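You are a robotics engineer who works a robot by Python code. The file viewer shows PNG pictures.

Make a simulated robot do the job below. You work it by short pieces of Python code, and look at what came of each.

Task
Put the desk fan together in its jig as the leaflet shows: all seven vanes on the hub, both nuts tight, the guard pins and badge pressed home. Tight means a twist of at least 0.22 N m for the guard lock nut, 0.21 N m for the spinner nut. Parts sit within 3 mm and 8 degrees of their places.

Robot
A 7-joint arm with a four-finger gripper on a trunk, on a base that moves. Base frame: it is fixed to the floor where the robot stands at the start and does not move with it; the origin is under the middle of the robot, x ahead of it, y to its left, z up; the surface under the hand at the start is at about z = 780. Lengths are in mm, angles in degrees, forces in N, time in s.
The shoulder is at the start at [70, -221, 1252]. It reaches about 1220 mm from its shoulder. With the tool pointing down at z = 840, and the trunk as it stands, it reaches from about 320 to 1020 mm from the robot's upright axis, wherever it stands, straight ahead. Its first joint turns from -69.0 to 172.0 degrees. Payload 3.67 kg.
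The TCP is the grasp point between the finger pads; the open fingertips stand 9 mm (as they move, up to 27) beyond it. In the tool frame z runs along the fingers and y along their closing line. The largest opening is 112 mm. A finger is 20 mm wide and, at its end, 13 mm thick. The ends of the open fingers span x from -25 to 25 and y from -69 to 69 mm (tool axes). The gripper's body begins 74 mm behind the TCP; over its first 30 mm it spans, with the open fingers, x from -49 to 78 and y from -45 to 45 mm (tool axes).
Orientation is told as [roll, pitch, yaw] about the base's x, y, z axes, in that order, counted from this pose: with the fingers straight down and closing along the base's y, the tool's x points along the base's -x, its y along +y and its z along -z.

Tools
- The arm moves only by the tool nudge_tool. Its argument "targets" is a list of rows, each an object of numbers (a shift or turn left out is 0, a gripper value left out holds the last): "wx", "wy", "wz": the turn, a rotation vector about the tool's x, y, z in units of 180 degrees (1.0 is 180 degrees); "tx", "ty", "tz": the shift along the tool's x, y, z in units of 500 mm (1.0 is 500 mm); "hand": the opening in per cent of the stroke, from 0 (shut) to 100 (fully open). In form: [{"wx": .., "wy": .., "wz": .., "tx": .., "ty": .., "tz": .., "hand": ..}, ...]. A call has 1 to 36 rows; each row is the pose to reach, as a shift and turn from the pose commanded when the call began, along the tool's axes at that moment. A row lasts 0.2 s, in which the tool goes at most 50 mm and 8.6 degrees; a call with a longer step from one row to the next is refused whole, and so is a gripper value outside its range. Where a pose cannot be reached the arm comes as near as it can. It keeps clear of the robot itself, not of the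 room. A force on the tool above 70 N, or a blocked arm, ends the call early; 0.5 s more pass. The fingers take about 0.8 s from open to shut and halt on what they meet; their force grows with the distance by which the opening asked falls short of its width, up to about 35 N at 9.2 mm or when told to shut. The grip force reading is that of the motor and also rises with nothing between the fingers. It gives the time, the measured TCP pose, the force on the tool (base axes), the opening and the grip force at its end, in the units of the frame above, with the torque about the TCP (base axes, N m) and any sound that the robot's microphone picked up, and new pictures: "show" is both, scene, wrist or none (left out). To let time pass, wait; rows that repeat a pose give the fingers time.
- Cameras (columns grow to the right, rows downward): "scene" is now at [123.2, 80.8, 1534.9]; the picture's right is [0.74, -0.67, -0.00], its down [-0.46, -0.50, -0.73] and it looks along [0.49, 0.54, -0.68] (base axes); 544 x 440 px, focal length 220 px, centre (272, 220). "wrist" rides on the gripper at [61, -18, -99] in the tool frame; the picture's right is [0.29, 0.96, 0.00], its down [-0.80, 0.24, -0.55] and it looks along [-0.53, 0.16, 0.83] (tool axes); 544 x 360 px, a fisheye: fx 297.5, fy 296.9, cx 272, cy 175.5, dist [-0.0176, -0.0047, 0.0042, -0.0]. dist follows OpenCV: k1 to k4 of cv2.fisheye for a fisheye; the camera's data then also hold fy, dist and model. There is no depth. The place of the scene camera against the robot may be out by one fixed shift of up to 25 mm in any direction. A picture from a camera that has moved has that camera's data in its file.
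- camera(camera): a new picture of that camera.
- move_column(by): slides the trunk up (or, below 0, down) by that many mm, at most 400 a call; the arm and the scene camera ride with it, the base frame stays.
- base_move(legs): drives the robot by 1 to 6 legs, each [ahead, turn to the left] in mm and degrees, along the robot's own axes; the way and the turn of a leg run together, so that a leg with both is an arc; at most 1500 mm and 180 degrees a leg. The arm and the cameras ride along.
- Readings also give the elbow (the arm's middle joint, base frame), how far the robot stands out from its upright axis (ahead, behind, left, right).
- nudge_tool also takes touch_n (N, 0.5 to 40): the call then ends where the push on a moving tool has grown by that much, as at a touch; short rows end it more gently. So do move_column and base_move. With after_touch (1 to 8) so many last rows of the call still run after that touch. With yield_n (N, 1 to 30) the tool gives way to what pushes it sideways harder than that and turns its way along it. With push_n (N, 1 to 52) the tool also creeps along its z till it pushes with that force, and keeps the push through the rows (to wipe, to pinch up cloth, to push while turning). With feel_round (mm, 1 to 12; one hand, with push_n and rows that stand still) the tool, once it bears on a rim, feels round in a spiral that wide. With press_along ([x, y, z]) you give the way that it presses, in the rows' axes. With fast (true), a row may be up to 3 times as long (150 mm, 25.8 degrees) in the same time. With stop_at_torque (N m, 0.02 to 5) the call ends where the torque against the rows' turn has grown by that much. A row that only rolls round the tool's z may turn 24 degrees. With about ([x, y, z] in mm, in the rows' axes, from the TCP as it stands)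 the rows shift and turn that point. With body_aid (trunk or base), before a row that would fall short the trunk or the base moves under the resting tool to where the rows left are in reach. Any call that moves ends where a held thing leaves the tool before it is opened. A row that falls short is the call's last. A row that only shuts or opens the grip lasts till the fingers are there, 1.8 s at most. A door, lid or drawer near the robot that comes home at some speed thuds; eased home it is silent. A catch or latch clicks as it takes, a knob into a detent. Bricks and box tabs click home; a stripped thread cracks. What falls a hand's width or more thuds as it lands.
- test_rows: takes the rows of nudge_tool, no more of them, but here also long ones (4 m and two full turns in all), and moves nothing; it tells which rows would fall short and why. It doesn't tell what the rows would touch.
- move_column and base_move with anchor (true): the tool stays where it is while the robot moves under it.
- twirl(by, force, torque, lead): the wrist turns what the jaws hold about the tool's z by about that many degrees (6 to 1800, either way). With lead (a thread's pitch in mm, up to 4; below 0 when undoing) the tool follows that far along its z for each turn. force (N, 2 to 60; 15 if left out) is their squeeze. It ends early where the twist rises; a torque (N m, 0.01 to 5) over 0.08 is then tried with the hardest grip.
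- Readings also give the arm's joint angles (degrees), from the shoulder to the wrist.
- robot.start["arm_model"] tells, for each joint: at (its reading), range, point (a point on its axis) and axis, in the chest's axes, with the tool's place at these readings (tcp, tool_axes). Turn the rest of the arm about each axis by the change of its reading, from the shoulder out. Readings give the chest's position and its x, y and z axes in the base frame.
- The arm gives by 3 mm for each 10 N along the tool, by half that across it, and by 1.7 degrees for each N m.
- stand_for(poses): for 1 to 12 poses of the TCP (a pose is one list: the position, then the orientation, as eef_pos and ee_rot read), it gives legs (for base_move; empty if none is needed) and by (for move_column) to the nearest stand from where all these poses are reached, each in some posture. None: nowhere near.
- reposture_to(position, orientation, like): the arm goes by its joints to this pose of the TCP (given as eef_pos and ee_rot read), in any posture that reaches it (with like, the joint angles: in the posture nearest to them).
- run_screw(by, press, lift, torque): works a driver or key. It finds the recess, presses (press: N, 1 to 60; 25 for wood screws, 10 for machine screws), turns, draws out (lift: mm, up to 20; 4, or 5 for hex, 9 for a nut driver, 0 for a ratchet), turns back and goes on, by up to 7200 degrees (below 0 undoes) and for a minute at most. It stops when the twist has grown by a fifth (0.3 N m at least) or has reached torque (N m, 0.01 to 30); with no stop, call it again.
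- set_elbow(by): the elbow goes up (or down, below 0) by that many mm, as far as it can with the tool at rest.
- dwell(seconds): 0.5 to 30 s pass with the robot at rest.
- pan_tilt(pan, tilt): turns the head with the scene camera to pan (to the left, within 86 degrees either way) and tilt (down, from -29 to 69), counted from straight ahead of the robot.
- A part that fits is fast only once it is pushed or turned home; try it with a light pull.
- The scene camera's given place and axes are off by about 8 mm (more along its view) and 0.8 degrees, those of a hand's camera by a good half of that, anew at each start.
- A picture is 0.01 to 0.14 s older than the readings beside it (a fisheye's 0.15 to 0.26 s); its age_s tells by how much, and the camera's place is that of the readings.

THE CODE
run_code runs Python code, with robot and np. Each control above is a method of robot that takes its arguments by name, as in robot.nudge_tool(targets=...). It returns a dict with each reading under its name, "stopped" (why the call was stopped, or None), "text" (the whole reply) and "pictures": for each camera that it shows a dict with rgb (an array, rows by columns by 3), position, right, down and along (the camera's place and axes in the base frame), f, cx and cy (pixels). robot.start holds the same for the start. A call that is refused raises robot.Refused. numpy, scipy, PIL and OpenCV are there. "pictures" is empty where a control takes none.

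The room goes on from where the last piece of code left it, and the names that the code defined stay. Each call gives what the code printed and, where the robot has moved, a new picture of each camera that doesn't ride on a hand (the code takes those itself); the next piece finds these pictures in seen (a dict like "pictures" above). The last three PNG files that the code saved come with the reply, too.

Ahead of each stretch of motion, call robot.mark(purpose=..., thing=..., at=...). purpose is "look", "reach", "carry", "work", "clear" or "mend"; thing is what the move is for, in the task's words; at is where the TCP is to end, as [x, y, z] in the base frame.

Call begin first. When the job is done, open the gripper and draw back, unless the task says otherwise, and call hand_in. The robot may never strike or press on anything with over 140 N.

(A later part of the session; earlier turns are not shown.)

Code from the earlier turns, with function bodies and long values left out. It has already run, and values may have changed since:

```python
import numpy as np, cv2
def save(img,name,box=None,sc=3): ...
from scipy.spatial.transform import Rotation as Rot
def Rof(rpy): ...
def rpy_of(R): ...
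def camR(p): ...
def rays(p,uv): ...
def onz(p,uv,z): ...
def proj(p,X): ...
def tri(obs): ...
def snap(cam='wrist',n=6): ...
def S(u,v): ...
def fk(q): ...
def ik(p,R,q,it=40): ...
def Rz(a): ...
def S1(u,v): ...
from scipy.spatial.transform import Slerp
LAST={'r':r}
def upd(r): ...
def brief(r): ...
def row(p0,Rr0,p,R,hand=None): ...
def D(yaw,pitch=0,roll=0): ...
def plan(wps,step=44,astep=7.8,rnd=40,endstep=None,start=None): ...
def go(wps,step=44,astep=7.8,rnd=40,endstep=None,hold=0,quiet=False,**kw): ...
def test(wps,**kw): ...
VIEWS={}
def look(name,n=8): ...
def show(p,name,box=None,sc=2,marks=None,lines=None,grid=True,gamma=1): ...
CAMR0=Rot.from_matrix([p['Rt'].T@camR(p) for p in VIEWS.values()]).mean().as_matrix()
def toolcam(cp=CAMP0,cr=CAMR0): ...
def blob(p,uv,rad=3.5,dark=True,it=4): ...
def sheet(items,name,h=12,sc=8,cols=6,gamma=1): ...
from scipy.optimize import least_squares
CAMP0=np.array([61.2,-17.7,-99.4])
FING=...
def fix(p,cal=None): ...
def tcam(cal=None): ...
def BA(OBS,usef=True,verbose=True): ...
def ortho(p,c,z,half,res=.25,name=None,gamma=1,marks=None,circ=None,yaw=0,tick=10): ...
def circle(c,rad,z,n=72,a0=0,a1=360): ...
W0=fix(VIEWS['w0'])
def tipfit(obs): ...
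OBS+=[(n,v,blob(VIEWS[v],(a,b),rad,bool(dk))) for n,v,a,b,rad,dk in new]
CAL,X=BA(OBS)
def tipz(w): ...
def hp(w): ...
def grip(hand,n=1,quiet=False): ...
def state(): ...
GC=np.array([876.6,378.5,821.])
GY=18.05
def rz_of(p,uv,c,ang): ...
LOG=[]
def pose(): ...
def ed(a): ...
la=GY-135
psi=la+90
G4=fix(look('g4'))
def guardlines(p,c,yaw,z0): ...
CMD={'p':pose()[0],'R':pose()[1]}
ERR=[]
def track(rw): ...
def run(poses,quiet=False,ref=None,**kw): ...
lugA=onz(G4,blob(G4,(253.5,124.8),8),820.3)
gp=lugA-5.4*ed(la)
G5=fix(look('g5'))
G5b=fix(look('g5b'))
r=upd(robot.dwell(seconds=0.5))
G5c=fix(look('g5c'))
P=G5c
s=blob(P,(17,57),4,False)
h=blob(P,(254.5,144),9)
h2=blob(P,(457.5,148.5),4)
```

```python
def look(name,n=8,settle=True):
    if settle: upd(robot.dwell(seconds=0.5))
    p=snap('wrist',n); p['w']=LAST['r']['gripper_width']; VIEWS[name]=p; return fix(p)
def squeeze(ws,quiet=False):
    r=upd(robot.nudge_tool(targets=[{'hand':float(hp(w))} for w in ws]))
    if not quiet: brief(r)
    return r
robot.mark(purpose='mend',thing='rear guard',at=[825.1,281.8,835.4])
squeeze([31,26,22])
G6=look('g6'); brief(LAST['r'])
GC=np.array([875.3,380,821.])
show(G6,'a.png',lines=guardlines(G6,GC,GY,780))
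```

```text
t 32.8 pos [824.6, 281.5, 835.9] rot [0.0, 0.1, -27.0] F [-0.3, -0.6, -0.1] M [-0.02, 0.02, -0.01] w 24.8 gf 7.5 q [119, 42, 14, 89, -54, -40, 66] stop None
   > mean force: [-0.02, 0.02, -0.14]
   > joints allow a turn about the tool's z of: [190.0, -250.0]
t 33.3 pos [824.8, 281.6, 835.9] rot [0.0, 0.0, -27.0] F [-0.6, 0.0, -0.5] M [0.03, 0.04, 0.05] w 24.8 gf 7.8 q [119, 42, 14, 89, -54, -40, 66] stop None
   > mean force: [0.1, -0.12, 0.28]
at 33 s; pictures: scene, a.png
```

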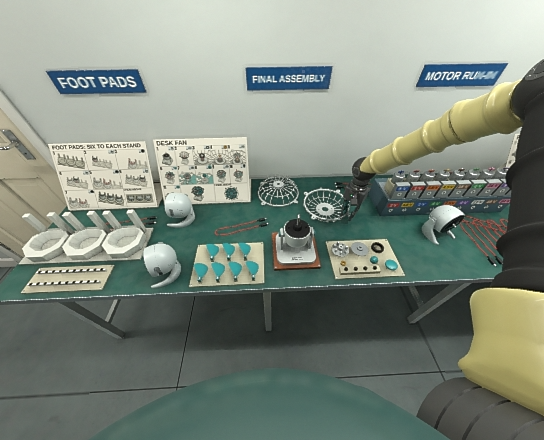

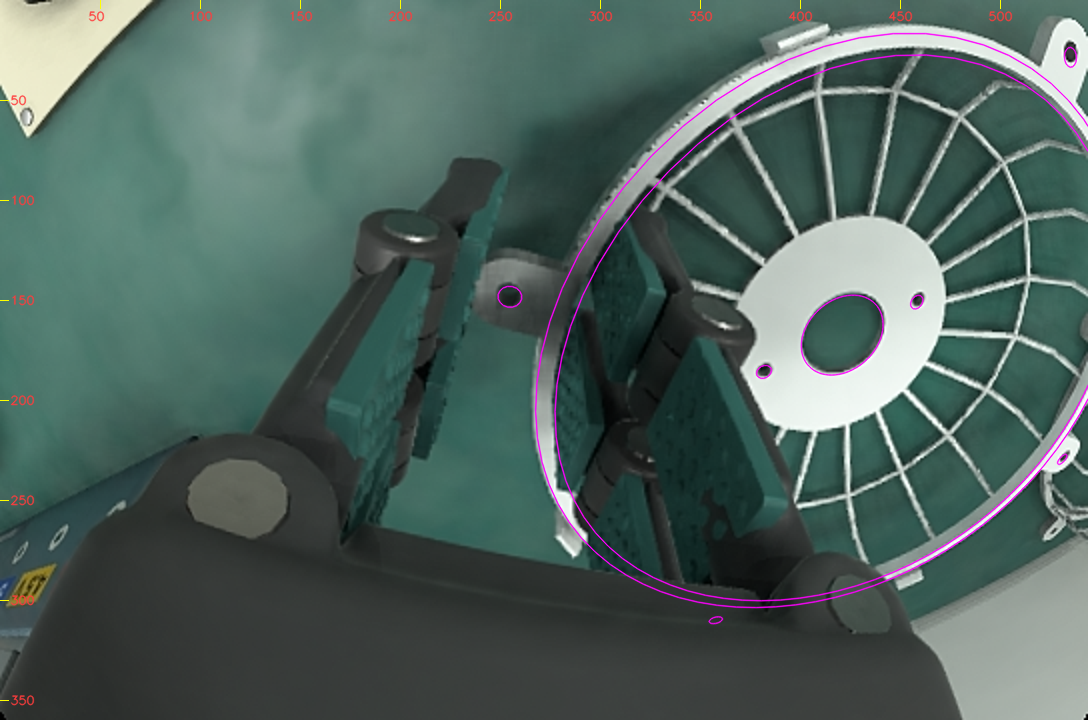

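```python
robot.mark(purpose='carry',thing='rear guard',at=[825,282,880])
squeeze([18])
p,R=pose()
go([(p+[0,0,45],R)],step=20,endstep=6)
G7=look('g7'); brief(LAST['r'])
dz=G7['tcp']-G6['tcp']
show(G7,'a.png',lines=guardlines(G7,GC+dz,GY,780+dz[2]))
```

```text
t 34.0 pos [824.8, 281.6, 835.7] rot [0.0, 0.1, -27.0] F [0.2, -0.2, 0.6] M [-0.07, 0.09, 0.01] w 24.3 gf 22.5 q [119, 42, 14, 89, -54, -40, 66] stop None
   > mean force: [0.44, 0.07, -0.04]
   > joints allow a turn about the tool's z of: [190.0, -250.0]
t 35.4 pos [824.0, 282.7, 879.9] rot [-0.2, 0.1, -26.9] F [-0.9, 0.8, -1.1] M [-0.04, 0.02, -0.03] w 24.3 gf 22.8 q [124, 42, 13, 91, -54, -43, 66] stop None
   > joints allow a turn about the tool's z of: [190.0, -250.0]
   rest [825.7 282.  880.7] [-0.09, 0.03, -26.97] rest-cmd [-0.3, -1.25, -1.26, -0.07, 0.07, -0.02]
t 35.9 pos [824.3, 282.8, 879.6] rot [-0.1, 0.1, -26.9] F [-0.6, -0.4, -1.2] M [-0.03, 0.05, 0.03] w 24.3 gf 23.1 q [124, 42, 13, 91, -54, -43, 66] stop None
   > mean force: [-0.36, 0.18, -0.21]
at 36 s; pictures: scene, a.png
```

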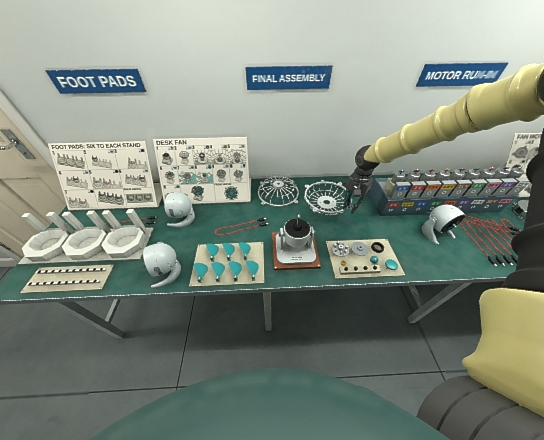

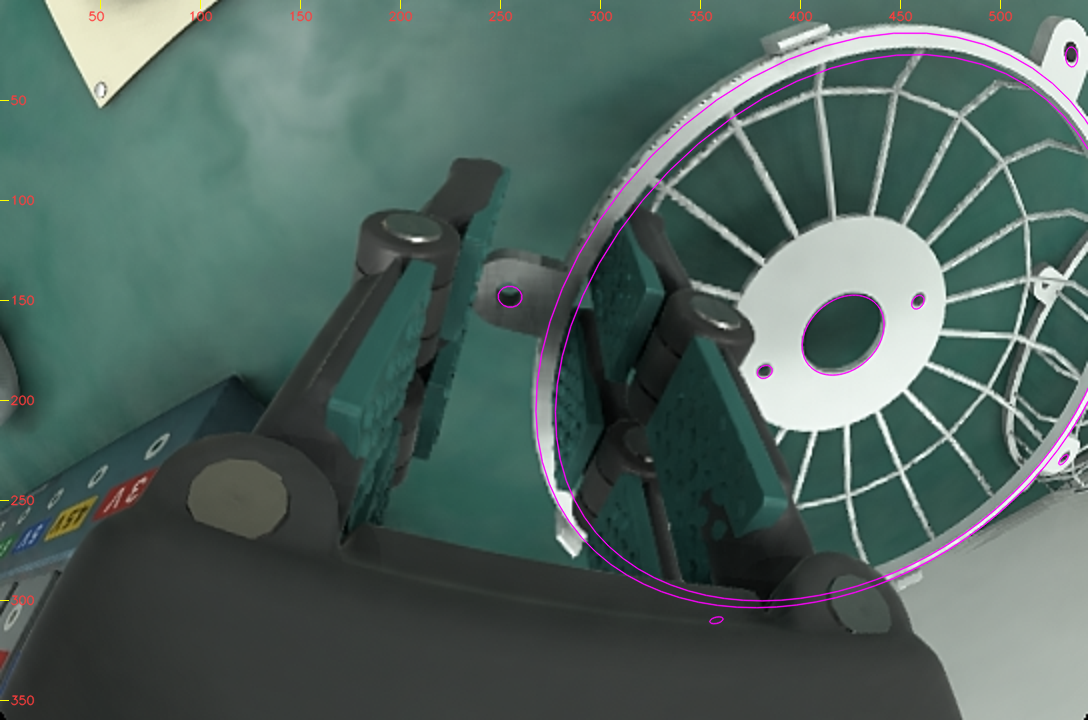

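```python
def H(R,p): M=np.eye(4);M[:3,:3]=R;M[:3,3]=p;return M
def app(M,X): return np.array(X)@M[:3,:3].T+M[:3,3]
GM=np.array([np.r_[114*ed(-135)[:2],40.3],np.r_[114*ed(135)[:2],40.0],np.r_[114*ed(45)[:2],40.5],np.r_[30.7*ed(-90)[:2],2.8],np.r_[30.7*ed(90)[:2],2.8]])
def fitguard(P,M0,rads=(9,5,2.5,4,4),use=range(5)):
    uv=np.array([blob(P,proj(P,app(M0,GM[i])),rads[i]) for i in use])
    mk=lambda x:H(Rot.from_rotvec(x[3:],degrees=True).as_matrix()@M0[:3,:3],M0[:3,3]+x[:3])
    s=least_squares(lambda x:np.r_[(proj(P,app(mk(x),GM[list(use)]))-uv).ravel()/.3,x[:3]/3,x[3:]/[.7,.7,3]],np.zeros(6))
    M=mk(s.x);print('guard',M[:3,3],np.round(Rot.from_matrix(M[:3,:3]).as_euler('xyz',degrees=True),2).tolist(),'res',(s.fun[:2*len(uv)]*.3).round(1));return M
M6=fitguard(G6,H(Rz(GY),[GC[0],GC[1],780]))
M7=fitguard(G7,H(Rz(GY),np.array([GC[0],GC[1],780])+dz))
TG=np.linalg.inv(H(G7['Rt'],G7['tcp']))@M7; print(TG[:3,3])
AXIS=np.array([609.3,488.8,0]); JY=15.1
def tool_for(Mobj,T): 
    M=Mobj@np.linalg.inv(T); return M[:3,3],M[:3,:3]
pt,Rt=tool_for(H(Rz(JY),AXIS+[0,0,1000]),TG);print(pt,rpy_of(Rt))
p,R=pose()
robot.mark(purpose='carry',thing='rear guard',at=pt.tolist())
go([((790,295,1065),R),(pt+[40,-15,12],Rt),(pt,Rt)],step=36,rnd=45,endstep=6)
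G8=look('g8')
M8=fitguard(G8,H(G8['Rt'],G8['tcp'])@TG)
def motorlines(p,c=None):
    c=AXIS if c is None else c
    return [proj(p,circle(c,4,988,24)),proj(p,circle(c,15,940)),proj(p,circle(c,46,918))]+[proj(p,circle(c+30.7*ed(JY+90+180*k),2,918,16)) for k in(0,1)]
show(G8,'a.png',lines=motorlines(G8)); show(G8,'b.png',(310,70,490,230),6,gamma=.6)
```

```text
guard [874.1 380.2 780.8] [0.0, 0.3, 18.37] res [-0.3 -0.2 -0.1  0.3  0.  -0.4  0.3  0.2  0.1  0.2]
guard [875.1 379.3 824.7] [0.07, 0.45, 18.49] res [-0.3 -0.3 -0.   0.4  0.1 -0.5  0.4  0.2 -0.1  0.2]
[  0.2 109.   55.5]
[ 554.   394.7 1055.1] [  0.2  -0.3 -30.4]
t 39.4 pos [552.3, 395.0, 1054.5] rot [0.4, -0.3, -30.4] F [0.3, 0.3, -0.8] M [-0.09, 0.06, 0.0] w 24.3 gf 23.0 q [154, 31, 8, 131, -56, -38, 98] stop None
   > joints allow a turn about the tool's z of: [160.0, -280.0]
   rest [ 552.   395.1 1054.2] [0.36, -0.18, -30.49] rest-cmd [-1.82, -0.42, -2.42, 0.16, 0.11, -0.15]
guard [607.3 489.1 999.8] [0.13, -0.02, 14.93] res [-0.2 -0.2 -0.   0.3  0.2 -0.4 -0.   0.1  0.1  0.1]
at 40 s; pictures: scene, a.png, b.png
```

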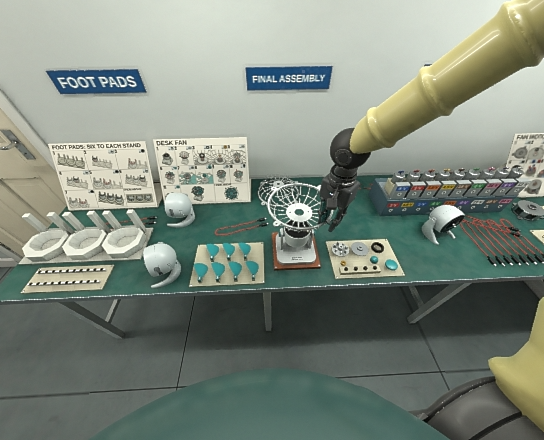

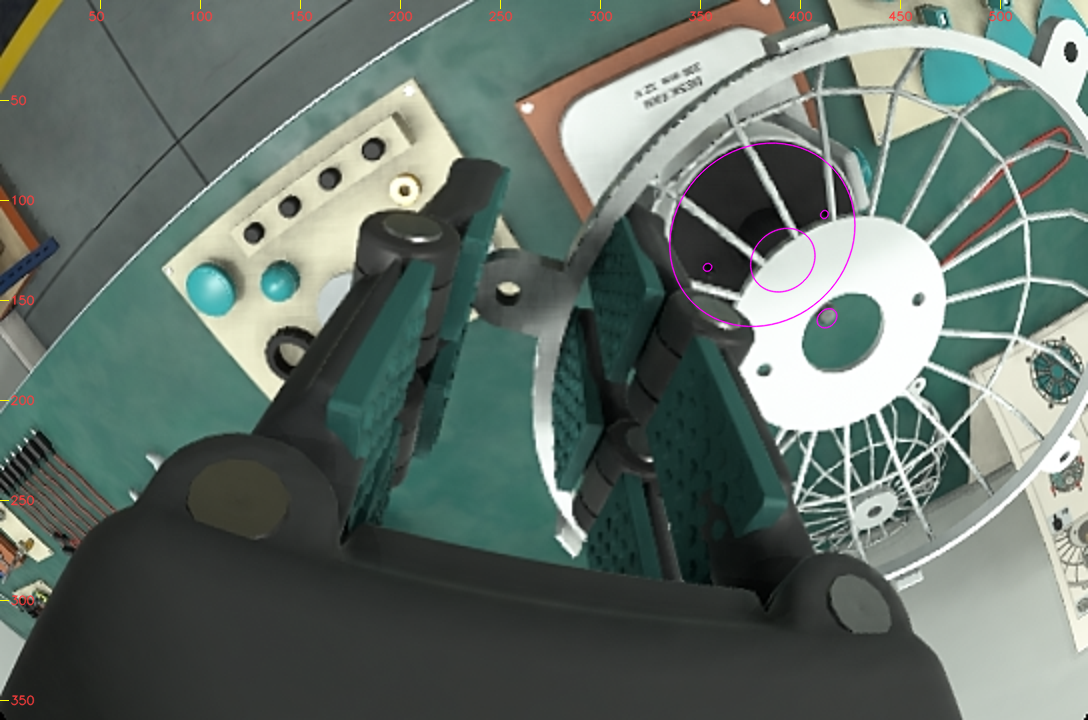

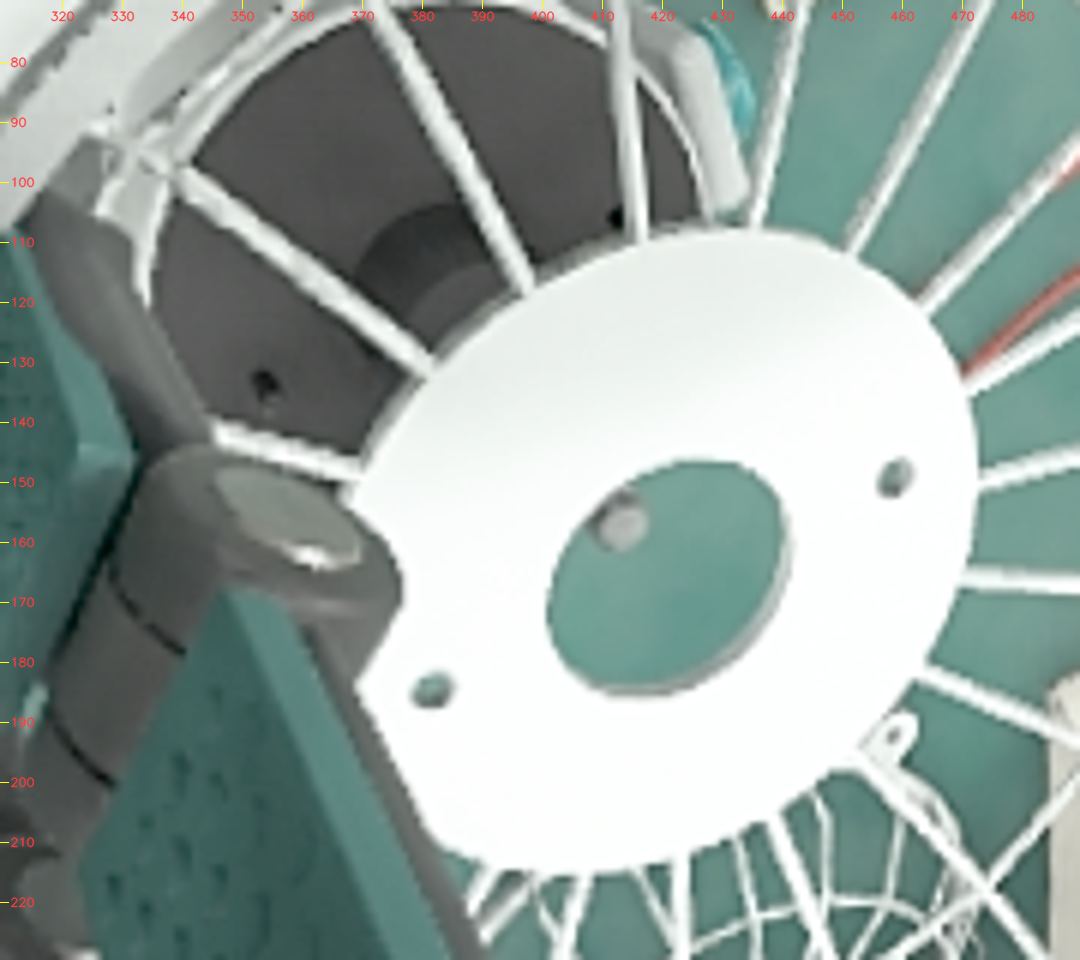

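```python
LAGGY={'j1','g1','l1','l2','g2'}
def BA(OBS,usef=True,verbose=True):
    names=sorted({o[0] for o in OBS if sum(1 for k in OBS if k[0]==o[0])>1}); ob=[o for o in OBS if o[0] in names]
    vs=sorted({o[1] for o in ob})
    SG=np.array([[.8,.8,.8,.12,.12,.12] if v in LAGGY else [.25,.25,.25,.04,.04,.04] for v in vs])
    X0=[tri([(VIEWS[v],uv) for n,v,uv in ob if n==k])[0] for k in names]
    vi=np.array([vs.index(o[1]) for o in ob]);ni=np.array([names.index(o[0]) for o in ob]);UV=np.array([o[2] for o in ob])
    def res(x,det=False):
        cal=x[:6];g=x[6:10];dv=x[10:10+6*len(vs)].reshape(-1,6);X=x[10+6*len(vs):].reshape(-1,3)
        r1=np.zeros((len(ob),2))
        for i,(v,d) in enumerate(zip(vs,dv)):
            q=fix(VIEWS[v],cal);Rc=Rot.from_rotvec(d[3:],degrees=True).as_matrix()@camR(q)
            q.update(position=q['position']+d[:3],right=Rc[:,0],down=Rc[:,1],along=Rc[:,2])
            m=vi==i;r1[m]=proj(q,X[ni[m]])-UV[m]
        r2=proj(tcam(cal),np.array([[np.sign(a)*(g[0] if abs(a)>10 else g[1]),s*g[2],g[3]] for (a,s),uv in FING]))-np.array([uv for _,uv in FING])
        if det:return r1,r2
        return np.r_[r1.ravel()/.3,r2.ravel()/.5*usef,cal[:3]/3,cal[3:]/.35,(g-[24.7,5,56.1,9])/[.5,.5,.5,.5],(dv/SG).ravel()]
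    x0=np.r_[CAL,24.7,5,56.1,9,np.zeros(6*len(vs)),np.ravel(X0)]
    s=least_squares(res,x0,loss='soft_l1',max_nfev=40);r1,r2=res(s.x,True)
    sd=np.sqrt(np.diag(np.linalg.inv(s.jac.T@s.jac)))
    print('cal',np.round(s.x[:6],2).tolist(),'sd',np.round(sd[:6],2).tolist(),'g',s.x[6:10],'rms',r1.std().round(2),r2.std().round(2))
    X=dict(zip(names,s.x[10+6*len(vs):].reshape(-1,3)))
    if verbose:
        for k in names: print(k,X[k],[(o[1],np.round(e,1).tolist()) for o,e in zip(ob,r1) if o[0]==k])
        print(dict(zip(vs,np.round(s.x[10:10+6*len(vs)].reshape(-1,6)[:,:3],1).tolist())))
    return s.x[:6],X
def addobs(new,name='c.png'):
    o=[(n,v,blob(VIEWS[v],(a,b),rad,bool(dk)) if rad else np.array([a,b],float)) for n,v,a,b,rad,dk in new]
    OBS.extend(o)
    if name: sheet([(n+' '+v,VIEWS[v],uv) for n,v,uv in o],name,h=10,sc=8,cols=7,gamma=.8)
addobs([('shaft','g8',413.2,157.1,0,0),('shaft','j1',235.3,151.2,0,0),('shaft','w0',490.3,246.8,0,0),('peg1','g8',353.7,133.7,4,1),('peg1','j1',208.9,103.5,0,0),
('jFR','g8',264,53.5,4,0),('fR','g8',458.5,192,2,1),('fc','g8',437,255.5,4,1),('tFL','g8',204,45,4,0),('tFL','w0',378,89,3,0),('tFR','g8',84,135,3,0),('tFR','w0',208,81,3,0),
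('tBR','g7',50,45,0,0),('tBR','g6',13,58.5,0,0),('tBR','w0',214.2,173.5,0,0),('brass','g8',202,95,4,1),('brass','w0',350,122.3,3,1)])
CAL,X=BA(OBS)
```

```text
cal [1.41, 2.85, -5.03, 0.35, 0.24, -0.21] sd [0.56, 0.32, 1.04, 0.09, 0.11, 0.06] g [24.8  5.2 56.5  8.9] rms 8.42 0.15
brass [582.9 297.5 792.8] [('g8', [0.0, 0.4]), ('w0', [0.1, -0.5])]
fL [849.1 684.3 782.5] [('j1', [0.0, 0.0]), ('g1', [-0.0, -0.0])]
fR [890.5 526.4 786.8] [('j1', [0.3, 0.0]), ('l2', [0.0, -0.4]), ('g8', [-75.2, 36.0])]
fc [947.3 625.  837.8] [('l2', [-0.0, 0.1]), ('l1', [0.0, -0.2]), ('g8', [0.0, -0.0])]
gA [805.1 188.8 820. ] [('g1', [-0.0, 0.0]), ('w0', [0.1, -0.0]), ('g2', [-0.0, -0.0])]
gB [766.1 346.7 820.5] [('g1', [0.0, 0.0]), ('w0', [0.1, 0.1]), ('g2', [-0.1, -0.0])]
gC [923.6 385.1 821.4] [('g1', [-0.0, 0.0]), ('w0', [-0.1, -0.4]), ('g2', [0.1, 0.1])]
gp1 [871.9 257.1 782.7] [('g1', [0.0, -0.0]), ('w0', [-0.0, -0.0]), ('g2', [0.0, 0.0])]
gp2 [857.1 317.2 782.7] [('g1', [0.1, -0.0]), ('w0', [-0.1, -0.0]), ('g2', [-0.0, 0.0])]
jBR [708.6 432.1 792.2] [('j1', [0.0, 0.1]), ('g1', [-0.0, -0.1])]
jFL [506.6 547.1 793.9] [('j1', [0.1, -0.2]), ('w0', [-0.1, 0.1]), ('w1', [0.0, 0.1])]
jFR [550.  388.5 792.6] [('w0', [-0.1, 0.0]), ('w1', [-0.1, 0.0]), ('g8', [0.0, -0.1])]
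peg1 [616.3 459.7 920.8] [('g8', [0.1, -0.2]), ('j1', [-0.1, 0.1])]
shaft [608.5 489.7 988.2] [('g8', [0.2, 0.1]), ('j1', [-0.0, -0.1]), ('w0', [-0.0, -0.2])]
tBR [737.7 120.5 785.7] [('g7', [-0.0, -0.4]), ('g6', [0.0, 0.3]), ('w0', [-0.0, -0.0])]
tFL [519.9 319.5 785.7] [('g8', [-0.0, -0.1]), ('w0', [-0.1, 0.1])]
tFR [585.2  78.2 783.3] [('g8', [0.0, 0.0]), ('w0', [0.0, -0.0])]
vFL [375.1 831.4 787.7] [('w1', [0.0, -0.3]), ('j1', [-0.0, 0.4])]
vFR [443.  583.6 786.3] [('w1', [0.0, 0.6]), ('j1', [0.0, -0.4])]
{'g1': [-0.0, 0.0, -0.1], 'g2': [-0.2, -0.2, 0.2], 'g6': [0.3, -0.1, 0.0], 'g7': [-0.3, 0.1, -0.0], 'g8': [0.1, 0.1, 0.1], 'j1': [-0.4, -0.3, 0.8], 'l1': [-0.5, 0.0, -0.7], 'l2': [-0.2, 0.0, -0.0], 'w0': [-0.1, -0.1, -0.2], 'w1': [0.1, 0.0, 0.0]}
at 40 s; pictures: c.png
```

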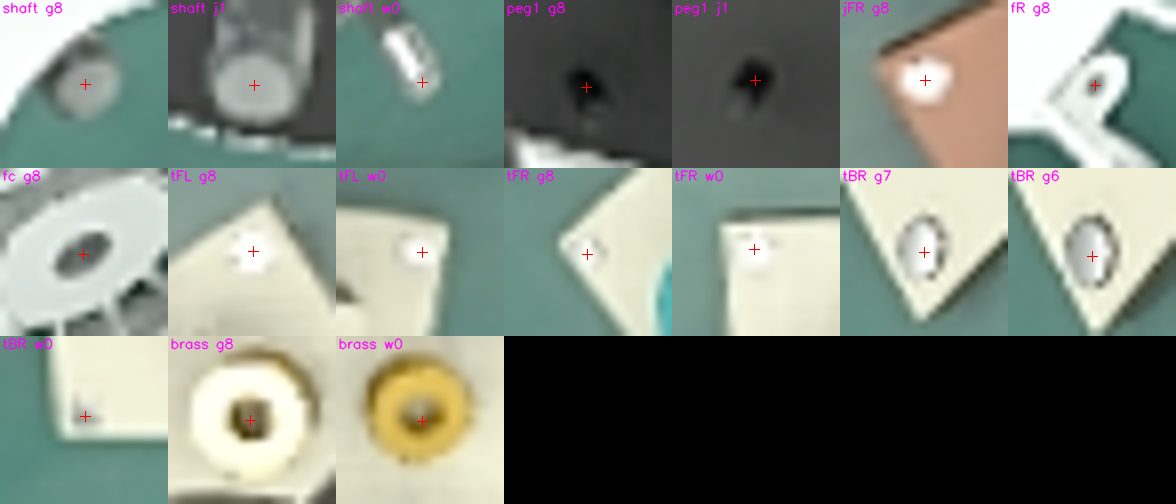

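```python
OBS=[(('fL' if (o[0]=='fR' and o[1]=='g8') else o[0]),o[1],o[2]) for o in OBS]
CAL,X=BA(OBS,verbose=False); print({k:X[k] for k in('shaft','peg1','fL','fR','fc','jFL','jFR','jBR')})
AXIS=np.r_[X['shaft'][:2],0];JY=15.0
G8=fix(VIEWS['g8']);M8=fitguard(G8,M8);TG=np.linalg.inv(H(G8['Rt'],G8['tcp']))@M8
pt,Rt=tool_for(H(Rz(JY),AXIS+[0,0,945]),TG)
robot.mark(purpose='carry',thing='rear guard',at=pt.tolist())
go([(pt,Rt)],step=22,endstep=4)
G9=look('g9')
M9=fitguard(G9,H(G9['Rt'],G9['tcp'])@TG)
show(G9,'a.png',(340,90,500,230),6,gamma=.6,lines=motorlines(G9)); show(G9,'b.png',(340,90,500,230),6,gamma=.6)
```

```text
cal [1.21, 2.86, -4.75, 0.35, 0.26, -0.24] sd [0.51, 0.32, 0.97, 0.09, 0.1, 0.06] g [24.8  5.2 56.4  8.9] rms 0.14 0.17
{'shaft': array([608.4, 489.5, 988.1]), 'peg1': array([615.3, 459.3, 922.5]), 'fL': array([848.1, 681.5, 784.1]), 'fR': array([893. , 524.5, 784.8]), 'fc': array([947.6, 625.3, 837.6]), 'jFL': array([506.7, 547. , 793.4]), 'jFR': array([550.1, 388.5, 792.1]), 'jBR': array([708.3, 431.2, 792.7])}
guard [ 607.   489.3 1000.5] [0.22, 0.0, 14.93] res [-0.2 -0.2 -0.   0.3  0.2 -0.4 -0.   0.2  0.1  0.1]
t 41.5 pos [553.1, 394.9, 1000.1] rot [0.4, -0.3, -30.4] F [-0.4, -0.2, -0.9] M [-0.02, 0.03, -0.01] w 24.3 gf 22.6 q [148, 28, 6, 130, -61, -30, 102] stop None
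   > joints allow a turn about the tool's z of: [170.0, -280.0]
   rest [ 553.7  395.1 1000.7] [0.35, -0.16, -30.29] rest-cmd [-1.73, -0.61, -0.74, 0.37, 0.2, -0.02]
guard [608.2 489.4 946.8] [0.42, 0.1, 15.17] res [-0.1 -0.2  0.   0.2  0.2 -0.4  0.   0.2 -0.   0.1]
at 42 s; pictures: scene, a.png, b.png
```

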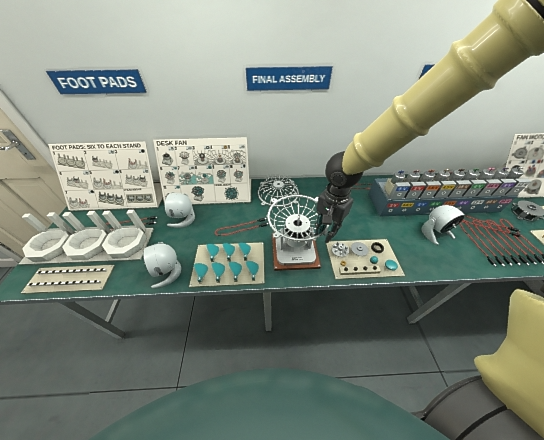

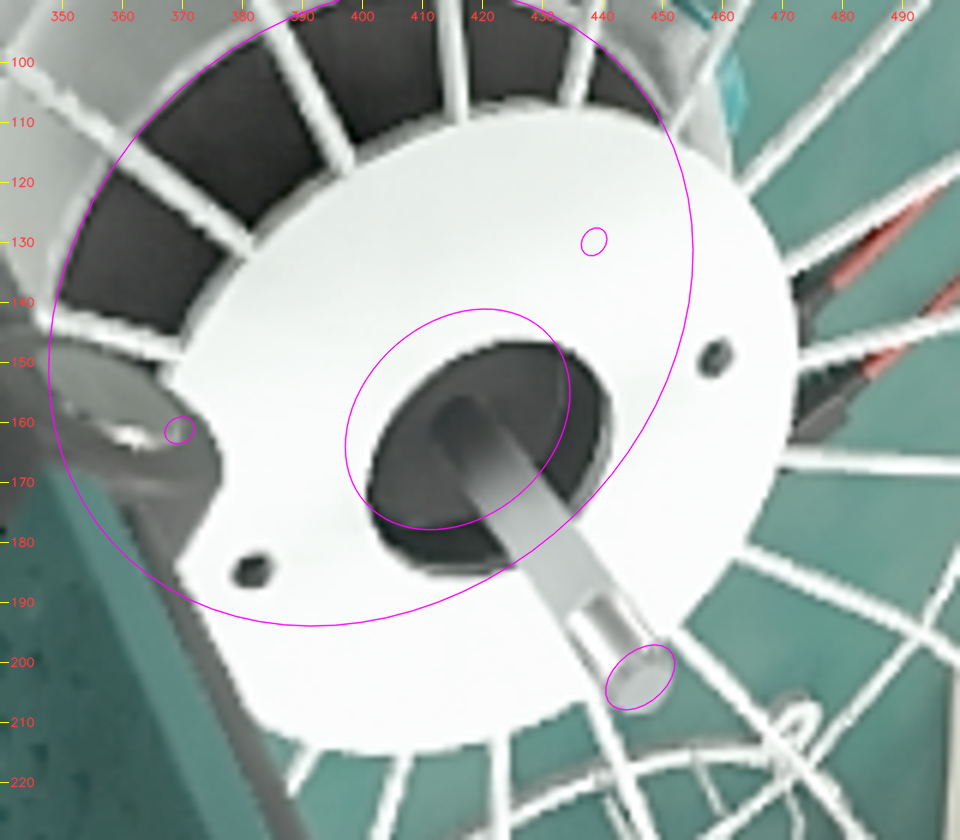

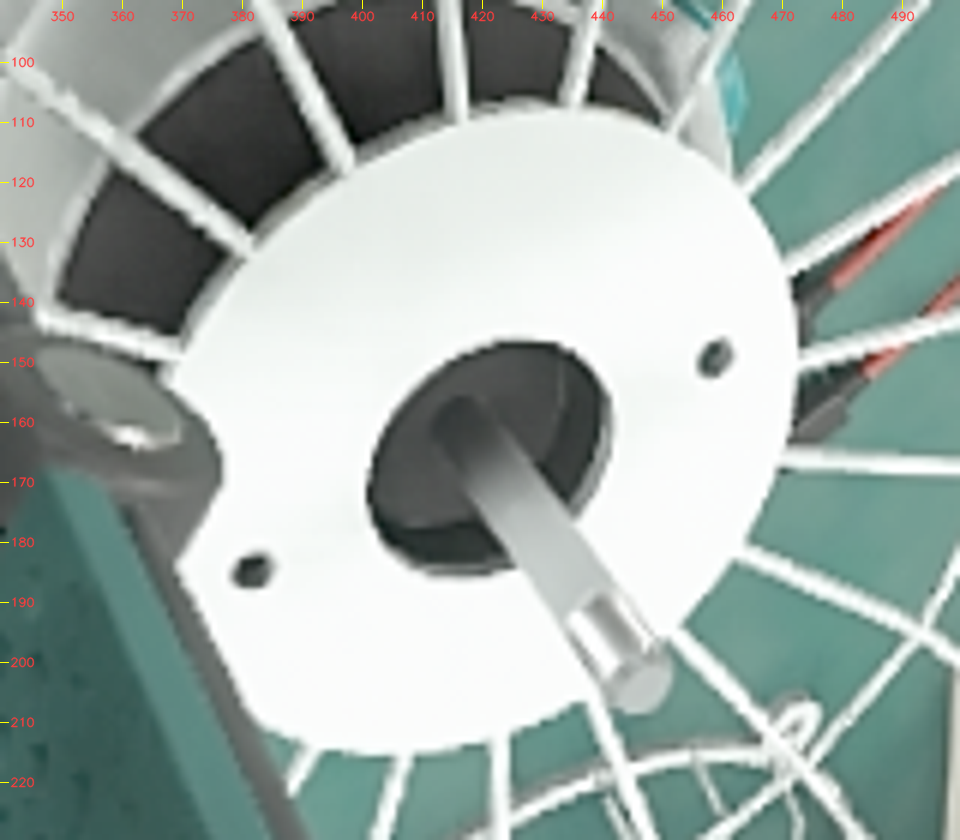

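```python
p,R=pose()
robot.mark(purpose='carry',thing='rear guard',at=(p-[0,0,28]).tolist())
go([(p+[0.1,0.1,-29],R)],step=4,endstep=2,touch_n=2.5)
G10=look('g10');brief(LAST['r'])
M10=fitguard(G10,H(G10['Rt'],G10['tcp'])@TG,use=[0,1,2])
show(G10,'a.png'); show(G10,'b.png',(340,90,500,250),6,gamma=.6)
```

```text
t 43.2 pos [554.3, 394.0, 995.6] rot [0.4, -0.1, -30.4] F [-0.1, 0.0, -0.7] M [-0.08, 0.03, -0.02] w 24.3 gf 22.9 q [147, 27, 6, 130, -61, -30, 102] stop stopped in row 3: the force on the tool changed by as much as was asked; the commanded pose now lies on the row's line, as far along as the tool got
   > joints allow a turn about the tool's z of: [170.0, -280.0]
   > stopped in row 3: the force on the tool changed by as much as was asked; the commanded pose now lies on the row's line, as far along as the tool got
   rest [553.7 394.  996.3] [0.31, -0.26, -30.43] rest-cmd [0.0, 0.0, 0.0, 0.0, 0.0, 0.0]
t 43.7 pos [554.7, 393.7, 996.1] rot [-0.1, -0.6, -30.3] F [-1.6, -0.2, -0.3] M [-0.03, 0.04, 0.04] w 24.3 gf 22.5 q [147, 27, 6, 130, -61, -30, 102] stop None
   > mean force: [-0.36, -0.45, -0.35]
guard [608.9 487.  942. ] [-0.48, -0.07, 15.12] res [-0.  -0.   0.   0.1  0.  -0.1]
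at 44 s; pictures: scene, a.png, b.png
```

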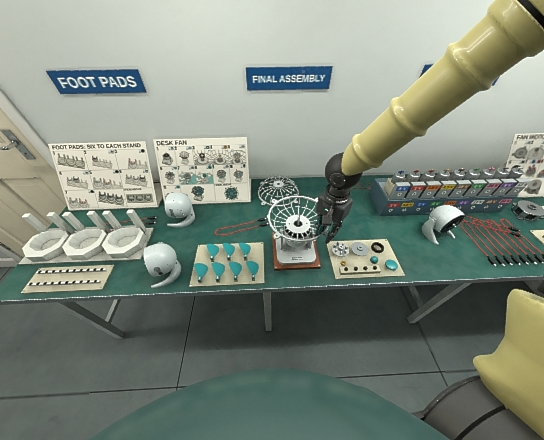

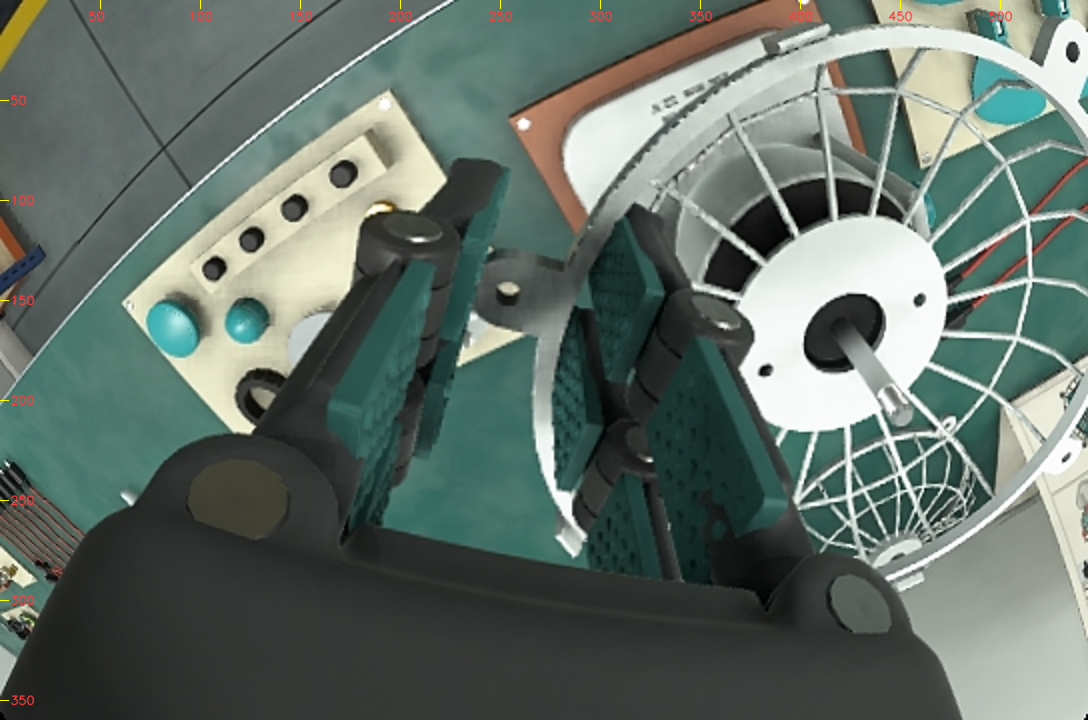

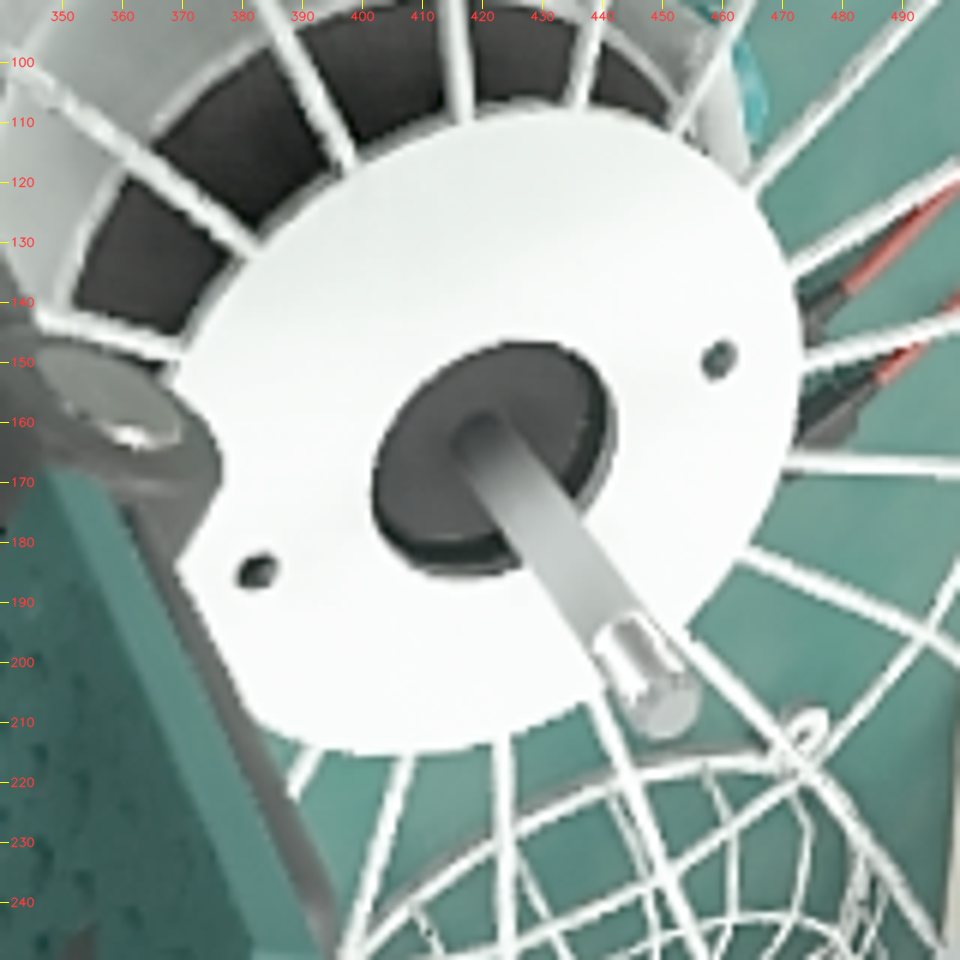

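```python
from scipy.ndimage import map_coordinates, gaussian_filter
def edgepts(P,pts3,nrm3,srch=3.0,sign=0,chan=None,minmag=4):
    img=P['rgb'].astype(float); g=img.mean(2) if chan is None else img@np.array(chan,float)
    uv=proj(P,pts3); t=np.gradient(uv,axis=0); n=np.stack([t[:,1],-t[:,0]],1); n/=np.linalg.norm(n,axis=1)[:,None]
    n*=np.sign(((proj(P,pts3+nrm3*.2)-uv)*n).sum(1))[:,None]
    s=np.arange(-srch,srch+.01,.1); Q=uv[:,None,:]+s[None,:,None]*n[:,None,:]
    prof=map_coordinates(g,[Q[...,1],Q[...,0]],order=3,mode='nearest'); d=np.gradient(gaussian_filter(prof,(0.7,3)),axis=1)*10
    d=np.abs(d) if sign==0 else d*sign
    k=d.argmax(1); ok=(k>1)&(k<len(s)-2)&(d.max(1)>minmag)&(uv[:,0]>1)&(uv[:,0]<542)&(uv[:,1]>1)&(uv[:,1]<358)
    return (uv+s[k][:,None]*n)[ok]
def cedges(P,c,rad,z,arcs=((0,360),),**kw):
    E=[]
    for a0,a1 in arcs:
        C=circle(c,rad,z,max(6,int((a1-a0)/4)),a0,a1); N=C-[c[0],c[1],z]; N/=np.linalg.norm(N,axis=1)[:,None]
        E.append(edgepts(P,C,N,**kw))
    return np.vstack(E)
def cfit(PE,c,rad,z,fr=True,fz=False,quiet=False,lab=''):
    def f(x):
        return np.concatenate([np.linalg.norm(onz(P,E,x[3])[:,:2]-x[:2],axis=1)-x[2] for P,E in PE]+[[(x[2]-rad)*(0.01 if fr else 30),(x[3]-z)*(0.01 if fz else 30)]])
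    s=least_squares(f,[c[0],c[1],rad,z],loss='cauchy',f_scale=.25)
    if not quiet: print(lab,'c',np.round(s.x[:2],2).tolist(),'r %.2f z %.2f n %d med %.2f'%(s.x[2],s.x[3],len(s.fun)-2,np.median(np.abs(s.fun))))
    return s.x
def circ(Ps,c,rad,z,arcs=((0,360),),fr=True,fz=False,lab='',srch=3.,**kw):
    if isinstance(Ps,dict):Ps=[Ps]
    x=np.array([c[0],c[1],rad,z],float)
    for it,sr in enumerate((srch,min(srch,2),1.5)):
        PE=[(P,cedges(P,x[:2],x[2],x[3],arcs,srch=sr,**kw)) for P in Ps]
        x=cfit(PE,x[:2],x[2] if fr else rad,x[3] if fz else z,fr,fz,it<2,lab)
    circ.PE=PE
    return x
J1=fix(VIEWS['j1'])
addobs([('shaft','g9',446,203,0,0),('shaft','g10',450.4,207.8,0,0)],None)
for z in (938,940,942): print(z,onz(G10,(450.4,207.8),988),onz(G9,(446,203),988))
x=circ(G10,(608.9,487.5),16.2,945,arcs=((130,330),),sign=1,lab='hole top')
x=circ(G9,(608.2,489.4),16.2,949.8,arcs=((130,330),),sign=1,lab='hole top9')
x=circ(G10,(608.9,487.5),42,945,arcs=((-40,170),),sign=-1,lab='plate')
for z in (938,940,942):
    x=circ(G9,AXIS,15,z,arcs=((-50,0),(50,90)),sign=-1,lab='boss9',minmag=2,fr=False)
    x=circ(G10,AXIS,15,z,arcs=((-50,0),(50,90)),sign=-1,lab='boss10',minmag=2,fr=False,srch=2)
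    x=circ(J1,AXIS,15,z,arcs=((120,270),),sign=-1,lab='bossj',minmag=2)
x=circ([J1,G8],AXIS,46,919,arcs=((110,290),),sign=1,lab='face',fz=True)
x=circ([J1],AXIS,46,919,sign=1,lab='face')
```

```text
938 [608.2 487.2 988. ] [608.8 489.4 988. ]
940 [608.2 487.2 988. ] [608.8 489.4 988. ]
942 [608.2 487.2 988. ] [608.8 489.4 988. ]
hole top c [607.93, 486.9] r 15.81 z 945.00 n 51 med 0.07
hole top9 c [607.87, 489.41] r 15.87 z 949.80 n 51 med 0.07
plate c [608.1, 486.77] r 42.62 z 945.00 n 50 med 0.09
boss9 c [609.49, 489.74] r 15.00 z 938.00 n 23 med 0.09
boss10 c [608.29, 487.14] r 15.00 z 938.00 n 24 med 0.10
bossj c [609.02, 488.83] r 13.94 z 938.00 n 38 med 0.08
boss9 c [607.86, 488.74] r 15.00 z 940.00 n 22 med 0.08
boss10 c [607.13, 487.8] r 15.00 z 940.00 n 24 med 0.31
bossj c [608.18, 488.58] r 13.79 z 940.00 n 38 med 0.08
boss9 c [606.24, 487.69] r 15.00 z 942.00 n 22 med 0.09
boss10 c [605.8, 490.79] r 15.00 z 942.00 n 22 med 0.32
bossj c [607.37, 488.32] r 13.68 z 942.00 n 38 med 0.08
face c [609.29, 489.61] r 46.89 z 916.65 n 86 med 0.14
face c [608.41, 488.58] r 45.88 z 919.00 n 91 med 0.09
at 44 s; pictures: none, as the robot has not moved
```

```python
def setpose(P,pt,Rt):
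    Rc=Rt@Rot.from_rotvec(CAL[3:],degrees=True).as_matrix()@CAMR0
    q=dict(P);q.update(position=pt+Rt@(CAMP0+CAL[:3]),right=Rc[:,0],down=Rc[:,1],along=Rc[:,2],tcp=pt,Rt=Rt);return q
def pnp(P,Xs,uvs,sp=2,sr=.5):
    mk=lambda x:setpose(P,P['tcp']+x[:3],Rot.from_rotvec(x[3:],degrees=True).as_matrix()@P['Rt'])
    s=least_squares(lambda x:np.r_[(proj(mk(x),Xs)-uvs).ravel()/.2,x[:3]/sp,x[3:]/sr],np.zeros(6),loss='soft_l1')
    return mk(s.x),s.x,s.fun[:-6]*.2
feat=[((262,62),792.5,4,0),((192,52),785,4,0),((171.5,87),806,8,1),((147,104),806,8,1),((126,120),806,8,1),((107,134.5),806,7,1),((64,152),785,3,0),((463,79),785,3,1),((474.5,212),784,2,1)]
uv10=np.array([blob(G10,f[0],f[2],bool(f[3])) for f in feat]+[(450.4,207.8)])
X10=np.array([onz(G10,u,f[1]) for u,f in zip(uv10,feat)]+[onz(G10,uv10[-1],988)])
uv9=np.array([blob(G9,proj(G9,x),f[2],bool(f[3])) for x,f in zip(X10,feat)]+[(446,203)])
X9=np.array([onz(G9,u,f[1]) for u,f in zip(uv9,feat)]+[onz(G9,uv9[-1],988)])
Q,x,res=pnp(G10,X9,uv10)
print('reading move',G10['tcp']-G9['tcp'],np.round(Rot.from_matrix(G10['Rt']@G9['Rt'].T).as_rotvec(degrees=True),2).tolist())
print('picture move',Q['tcp']-G9['tcp'],np.round(Rot.from_matrix(Q['Rt']@G9['Rt'].T).as_rotvec(degrees=True),2).tolist(),res)
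```

```text
reading move [ 0.7 -2.  -5. ] [-0.58, -0.1, 0.06]
picture move [ 3.9  2.  -6.7] [-0.69, 0.87, -0.08] [-0.1  0.2  0.3 -0.  -0.3 -0.  -0.1 -0.1  0.1 -0.1  0.1 -0.2  1.5  0.8 -4.5 -1.9 -0.1  0.2  0.2  0.1]
at 44 s; pictures: none, as the robot has not moved
```

```python
ok=[0,1,2,3,4,5,8,9]
Q,x,res=pnp(G10,X9[ok],uv10[ok])
print('picture move',Q['tcp']-G9['tcp'],np.round(Rot.from_matrix(Q['Rt']@G9['Rt'].T).as_rotvec(degrees=True),2).tolist(),res)
print(X10-X9)
sheet([(str(i),G9,u) for i,u in enumerate(uv9)]+[(str(i),G10,u) for i,u in enumerate(uv10)],'a.png',h=10,sc=6,cols=10)
```

```text
picture move [ 3.8  2.  -6.7] [-0.69, 0.83, -0.13] [-0.2  0.2  0.2  0.  -0.3  0.  -0.1 -0.1  0.1 -0.1  0.1 -0.1 -0.  -0.1  0.1  0. ]
[[ 0.3 -3.6  0. ]
 [ 0.5 -4.3  0. ]
 [ 0.6 -3.9  0. ]
 [ 0.8 -4.4  0. ]
 [ 0.9 -4.8  0. ]
 [ 1.1 -5.1  0. ]
 [-0.4 -7.4  0. ]
 [ 4.1  5.7  0. ]
 [ 7.1  3.1  0. ]
 [-0.7 -2.2  0. ]]
at 44 s; pictures: a.png
```

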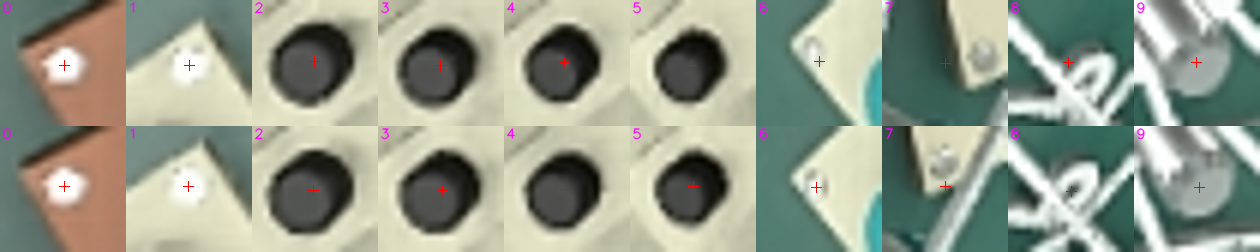

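```python
ok=[0,1,2,3,4,5,9]
s=least_squares(lambda x:(proj(setpose(G10,G9['tcp']+x,G9['Rt']),X9[ok])-uv10[ok]).ravel(),[0,0,-5]);print('translation only',np.round(s.x,2).tolist(),s.fun)
E=np.array([np.zeros(6)]+[e for p,e in ERR[:4]]);print(np.round(E,2).tolist());em=E.mean(0)
p9=ERR[3][0]-ERR[3][1][:3]+em[:3]
R9=Rot.from_rotvec(em[3:],degrees=True).as_matrix()@Rot.from_rotvec(-ERR[3][1][3:],degrees=True).as_matrix()@G9['Rt']
CMD['p']=p9+[0,0,s.x[2]];CMD['R']=R9;print(CMD['p'],np.round(rpy_of(R9),2))
def reading():
    q=fix(robot.camera(camera='wrist')['pictures']['wrist']); LOG.append(q); r=LAST['r']
    return (q['tcp']+np.array(r['eef_pos']))/2, Rot.from_matrix([q['Rt'],Rof(r['ee_rot'])]).mean().as_matrix()
def pose(): return CMD['p'].copy(),CMD['R'].copy()
ERR=[]
def compliance(r):
    F=np.array(r.get('mean force',r['ft_force']),float); z=CMD['R'][:,2]; Fa=(F@z)*z
    return 0.3*Fa+0.15*(F-Fa)
def run(poses,quiet=False,**kw):
    allp=list(poses)
    while allp:
        ch=allp[:36];allp=allp[36:]; p0,Rr0=pose()
        rows=[row(p0,Rr0,*c) for c in ch]
        r=upd(robot.nudge_tool(targets=rows,**kw))
        if r['stopped']:break
        CMD['p'],CMD['R']=np.array(ch[-1][0],float),ch[-1][1]
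    p,R=reading()
    if r['stopped']:
        # commanded pose lies on the path, as far as the tool got
        path=[(p0,Rr0)]+[(np.array(c[0],float),c[1]) for c in ch];best=None
        for (a,Ra),(b,Rb) in zip(path[:-1],path[1:]):
            sl=Slerp([0,1],Rot.from_matrix([Ra,Rb]))
            for t in np.linspace(0,1,41):
                x=a+t*(b-a);Rx=sl(t).as_matrix();d=np.linalg.norm(x-p)**2+(3*np.degrees(Rot.from_matrix(Rx.T@R).magnitude()))**2
                if best is None or d<best[0]:best=(d,x,Rx)
        CMD['p'],CMD['R']=best[1],best[2]
    if 'push_n' in kw:
        z=CMD['R'][:,2]; CMD['p']=CMD['p']+z*((p-compliance(r)-CMD['p'])@z)
    e=np.r_[p-CMD['p'],Rot.from_matrix(R@CMD['R'].T).as_rotvec(degrees=True)];ERR.append((CMD['p'].copy(),e))
    if not quiet: brief(r); print('   cmd',CMD['p'],np.round(rpy_of(CMD['R']),2).tolist(),'read-cmd',np.round(e,2).tolist())
    return r
def look(name,n=8,settle=True):
    if settle: upd(robot.dwell(seconds=0.5))
    p=snap('wrist',n); p['w']=LAST['r']['gripper_width']; p['cmd']=pose(); VIEWS[name]=p; return V(name)
def V(name,cal=None):
    p=VIEWS[name]
    return setpose(p,*p['cmd']) if 'cmd' in p else fix(p)
VIEWS['g9']['cmd']=(p9,R9);VIEWS['g10']['cmd']=pose()
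G10=V('g10');M10=fitguard(G10,M10,use=[0,1,2,3,4]);print(onz(G10,(450.4,207.8),988))
p,R=pose()
robot.mark(purpose='carry',thing='rear guard',at=(p-[0,0,24]).tolist())
go([(p+[0,0,-26],R)],step=4,endstep=2,touch_n=4)
G11=look('g11');brief(LAST['r'])
M11=fitguard(G11,H(G11['Rt'],G11['tcp'])@TG,use=[0,1,2])
show(G11,'a.png'); show(G11,'b.png',(340,90,500,250),6,gamma=.6)
```

```text
translation only [0.69, -0.39, -5.22] [-0.1  0.1  0.2 -0.  -0.1  0.1  0.   0.   0.   0.1 -0.1  0.1  0.1 -0.2]
[[0.0, 0.0, 0.0, 0.0, 0.0, 0.0], [-0.91, -1.44, -1.83, 0.11, -0.09, 0.06], [-0.3, -1.25, -1.26, -0.07, 0.07, -0.02], [-1.82, -0.42, -2.42, 0.16, 0.11, -0.15], [-1.73, -0.61, -0.74, 0.37, 0.2, -0.02]]
[554.5 395.  994.9] [  0.2  -0.4 -30.3]
guard [609.1 489.2 941.1] [0.31, -0.01, 15.24] res [-0.1 -0.2  0.   0.2  0.1 -0.4 -0.   0.3  0.   0.1]
[608.2 488.8 988. ]
t 45.7 pos [553.0, 393.9, 977.1] rot [-0.5, -0.5, -30.4] F [-1.1, -1.5, -0.7] M [-0.13, 0.11, 0.07] w 24.3 gf 22.4 q [145, 25, 5, 130, -62, -28, 103] stop stopped in row 7: the force on the tool changed by as much as was asked; the commanded pose now lies on the row's line, as far along as the tool got
   > joints allow a turn about the tool's z of: [180.0, -290.0]
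   > stopped in row 7: the force on the tool changed by as much as was asked; the commanded pose now lies on the row's line, as far along as the tool got
   cmd [554.5 395.  977.5] [0.17, -0.4, -30.32] read-cmd [-1.18, -0.9, 0.04, -0.56, 0.22, -0.05]
t 46.2 pos [553.2, 393.8, 976.7] rot [-0.3, -0.4, -30.3] F [-2.5, -3.1, -0.1] M [-0.15, 0.13, 0.08] w 24.3 gf 22.2 q [145, 25, 5, 130, -62, -28, 103] stop None
   > mean force: [-2.13, -2.87, -0.06]
guard [608.9 489.3 924.8] [0.18, -0.22, 15.06] res [ 0.  0.  0. -0. -0. -0.]
at 46 s; pictures: scene, a.png, b.png
```

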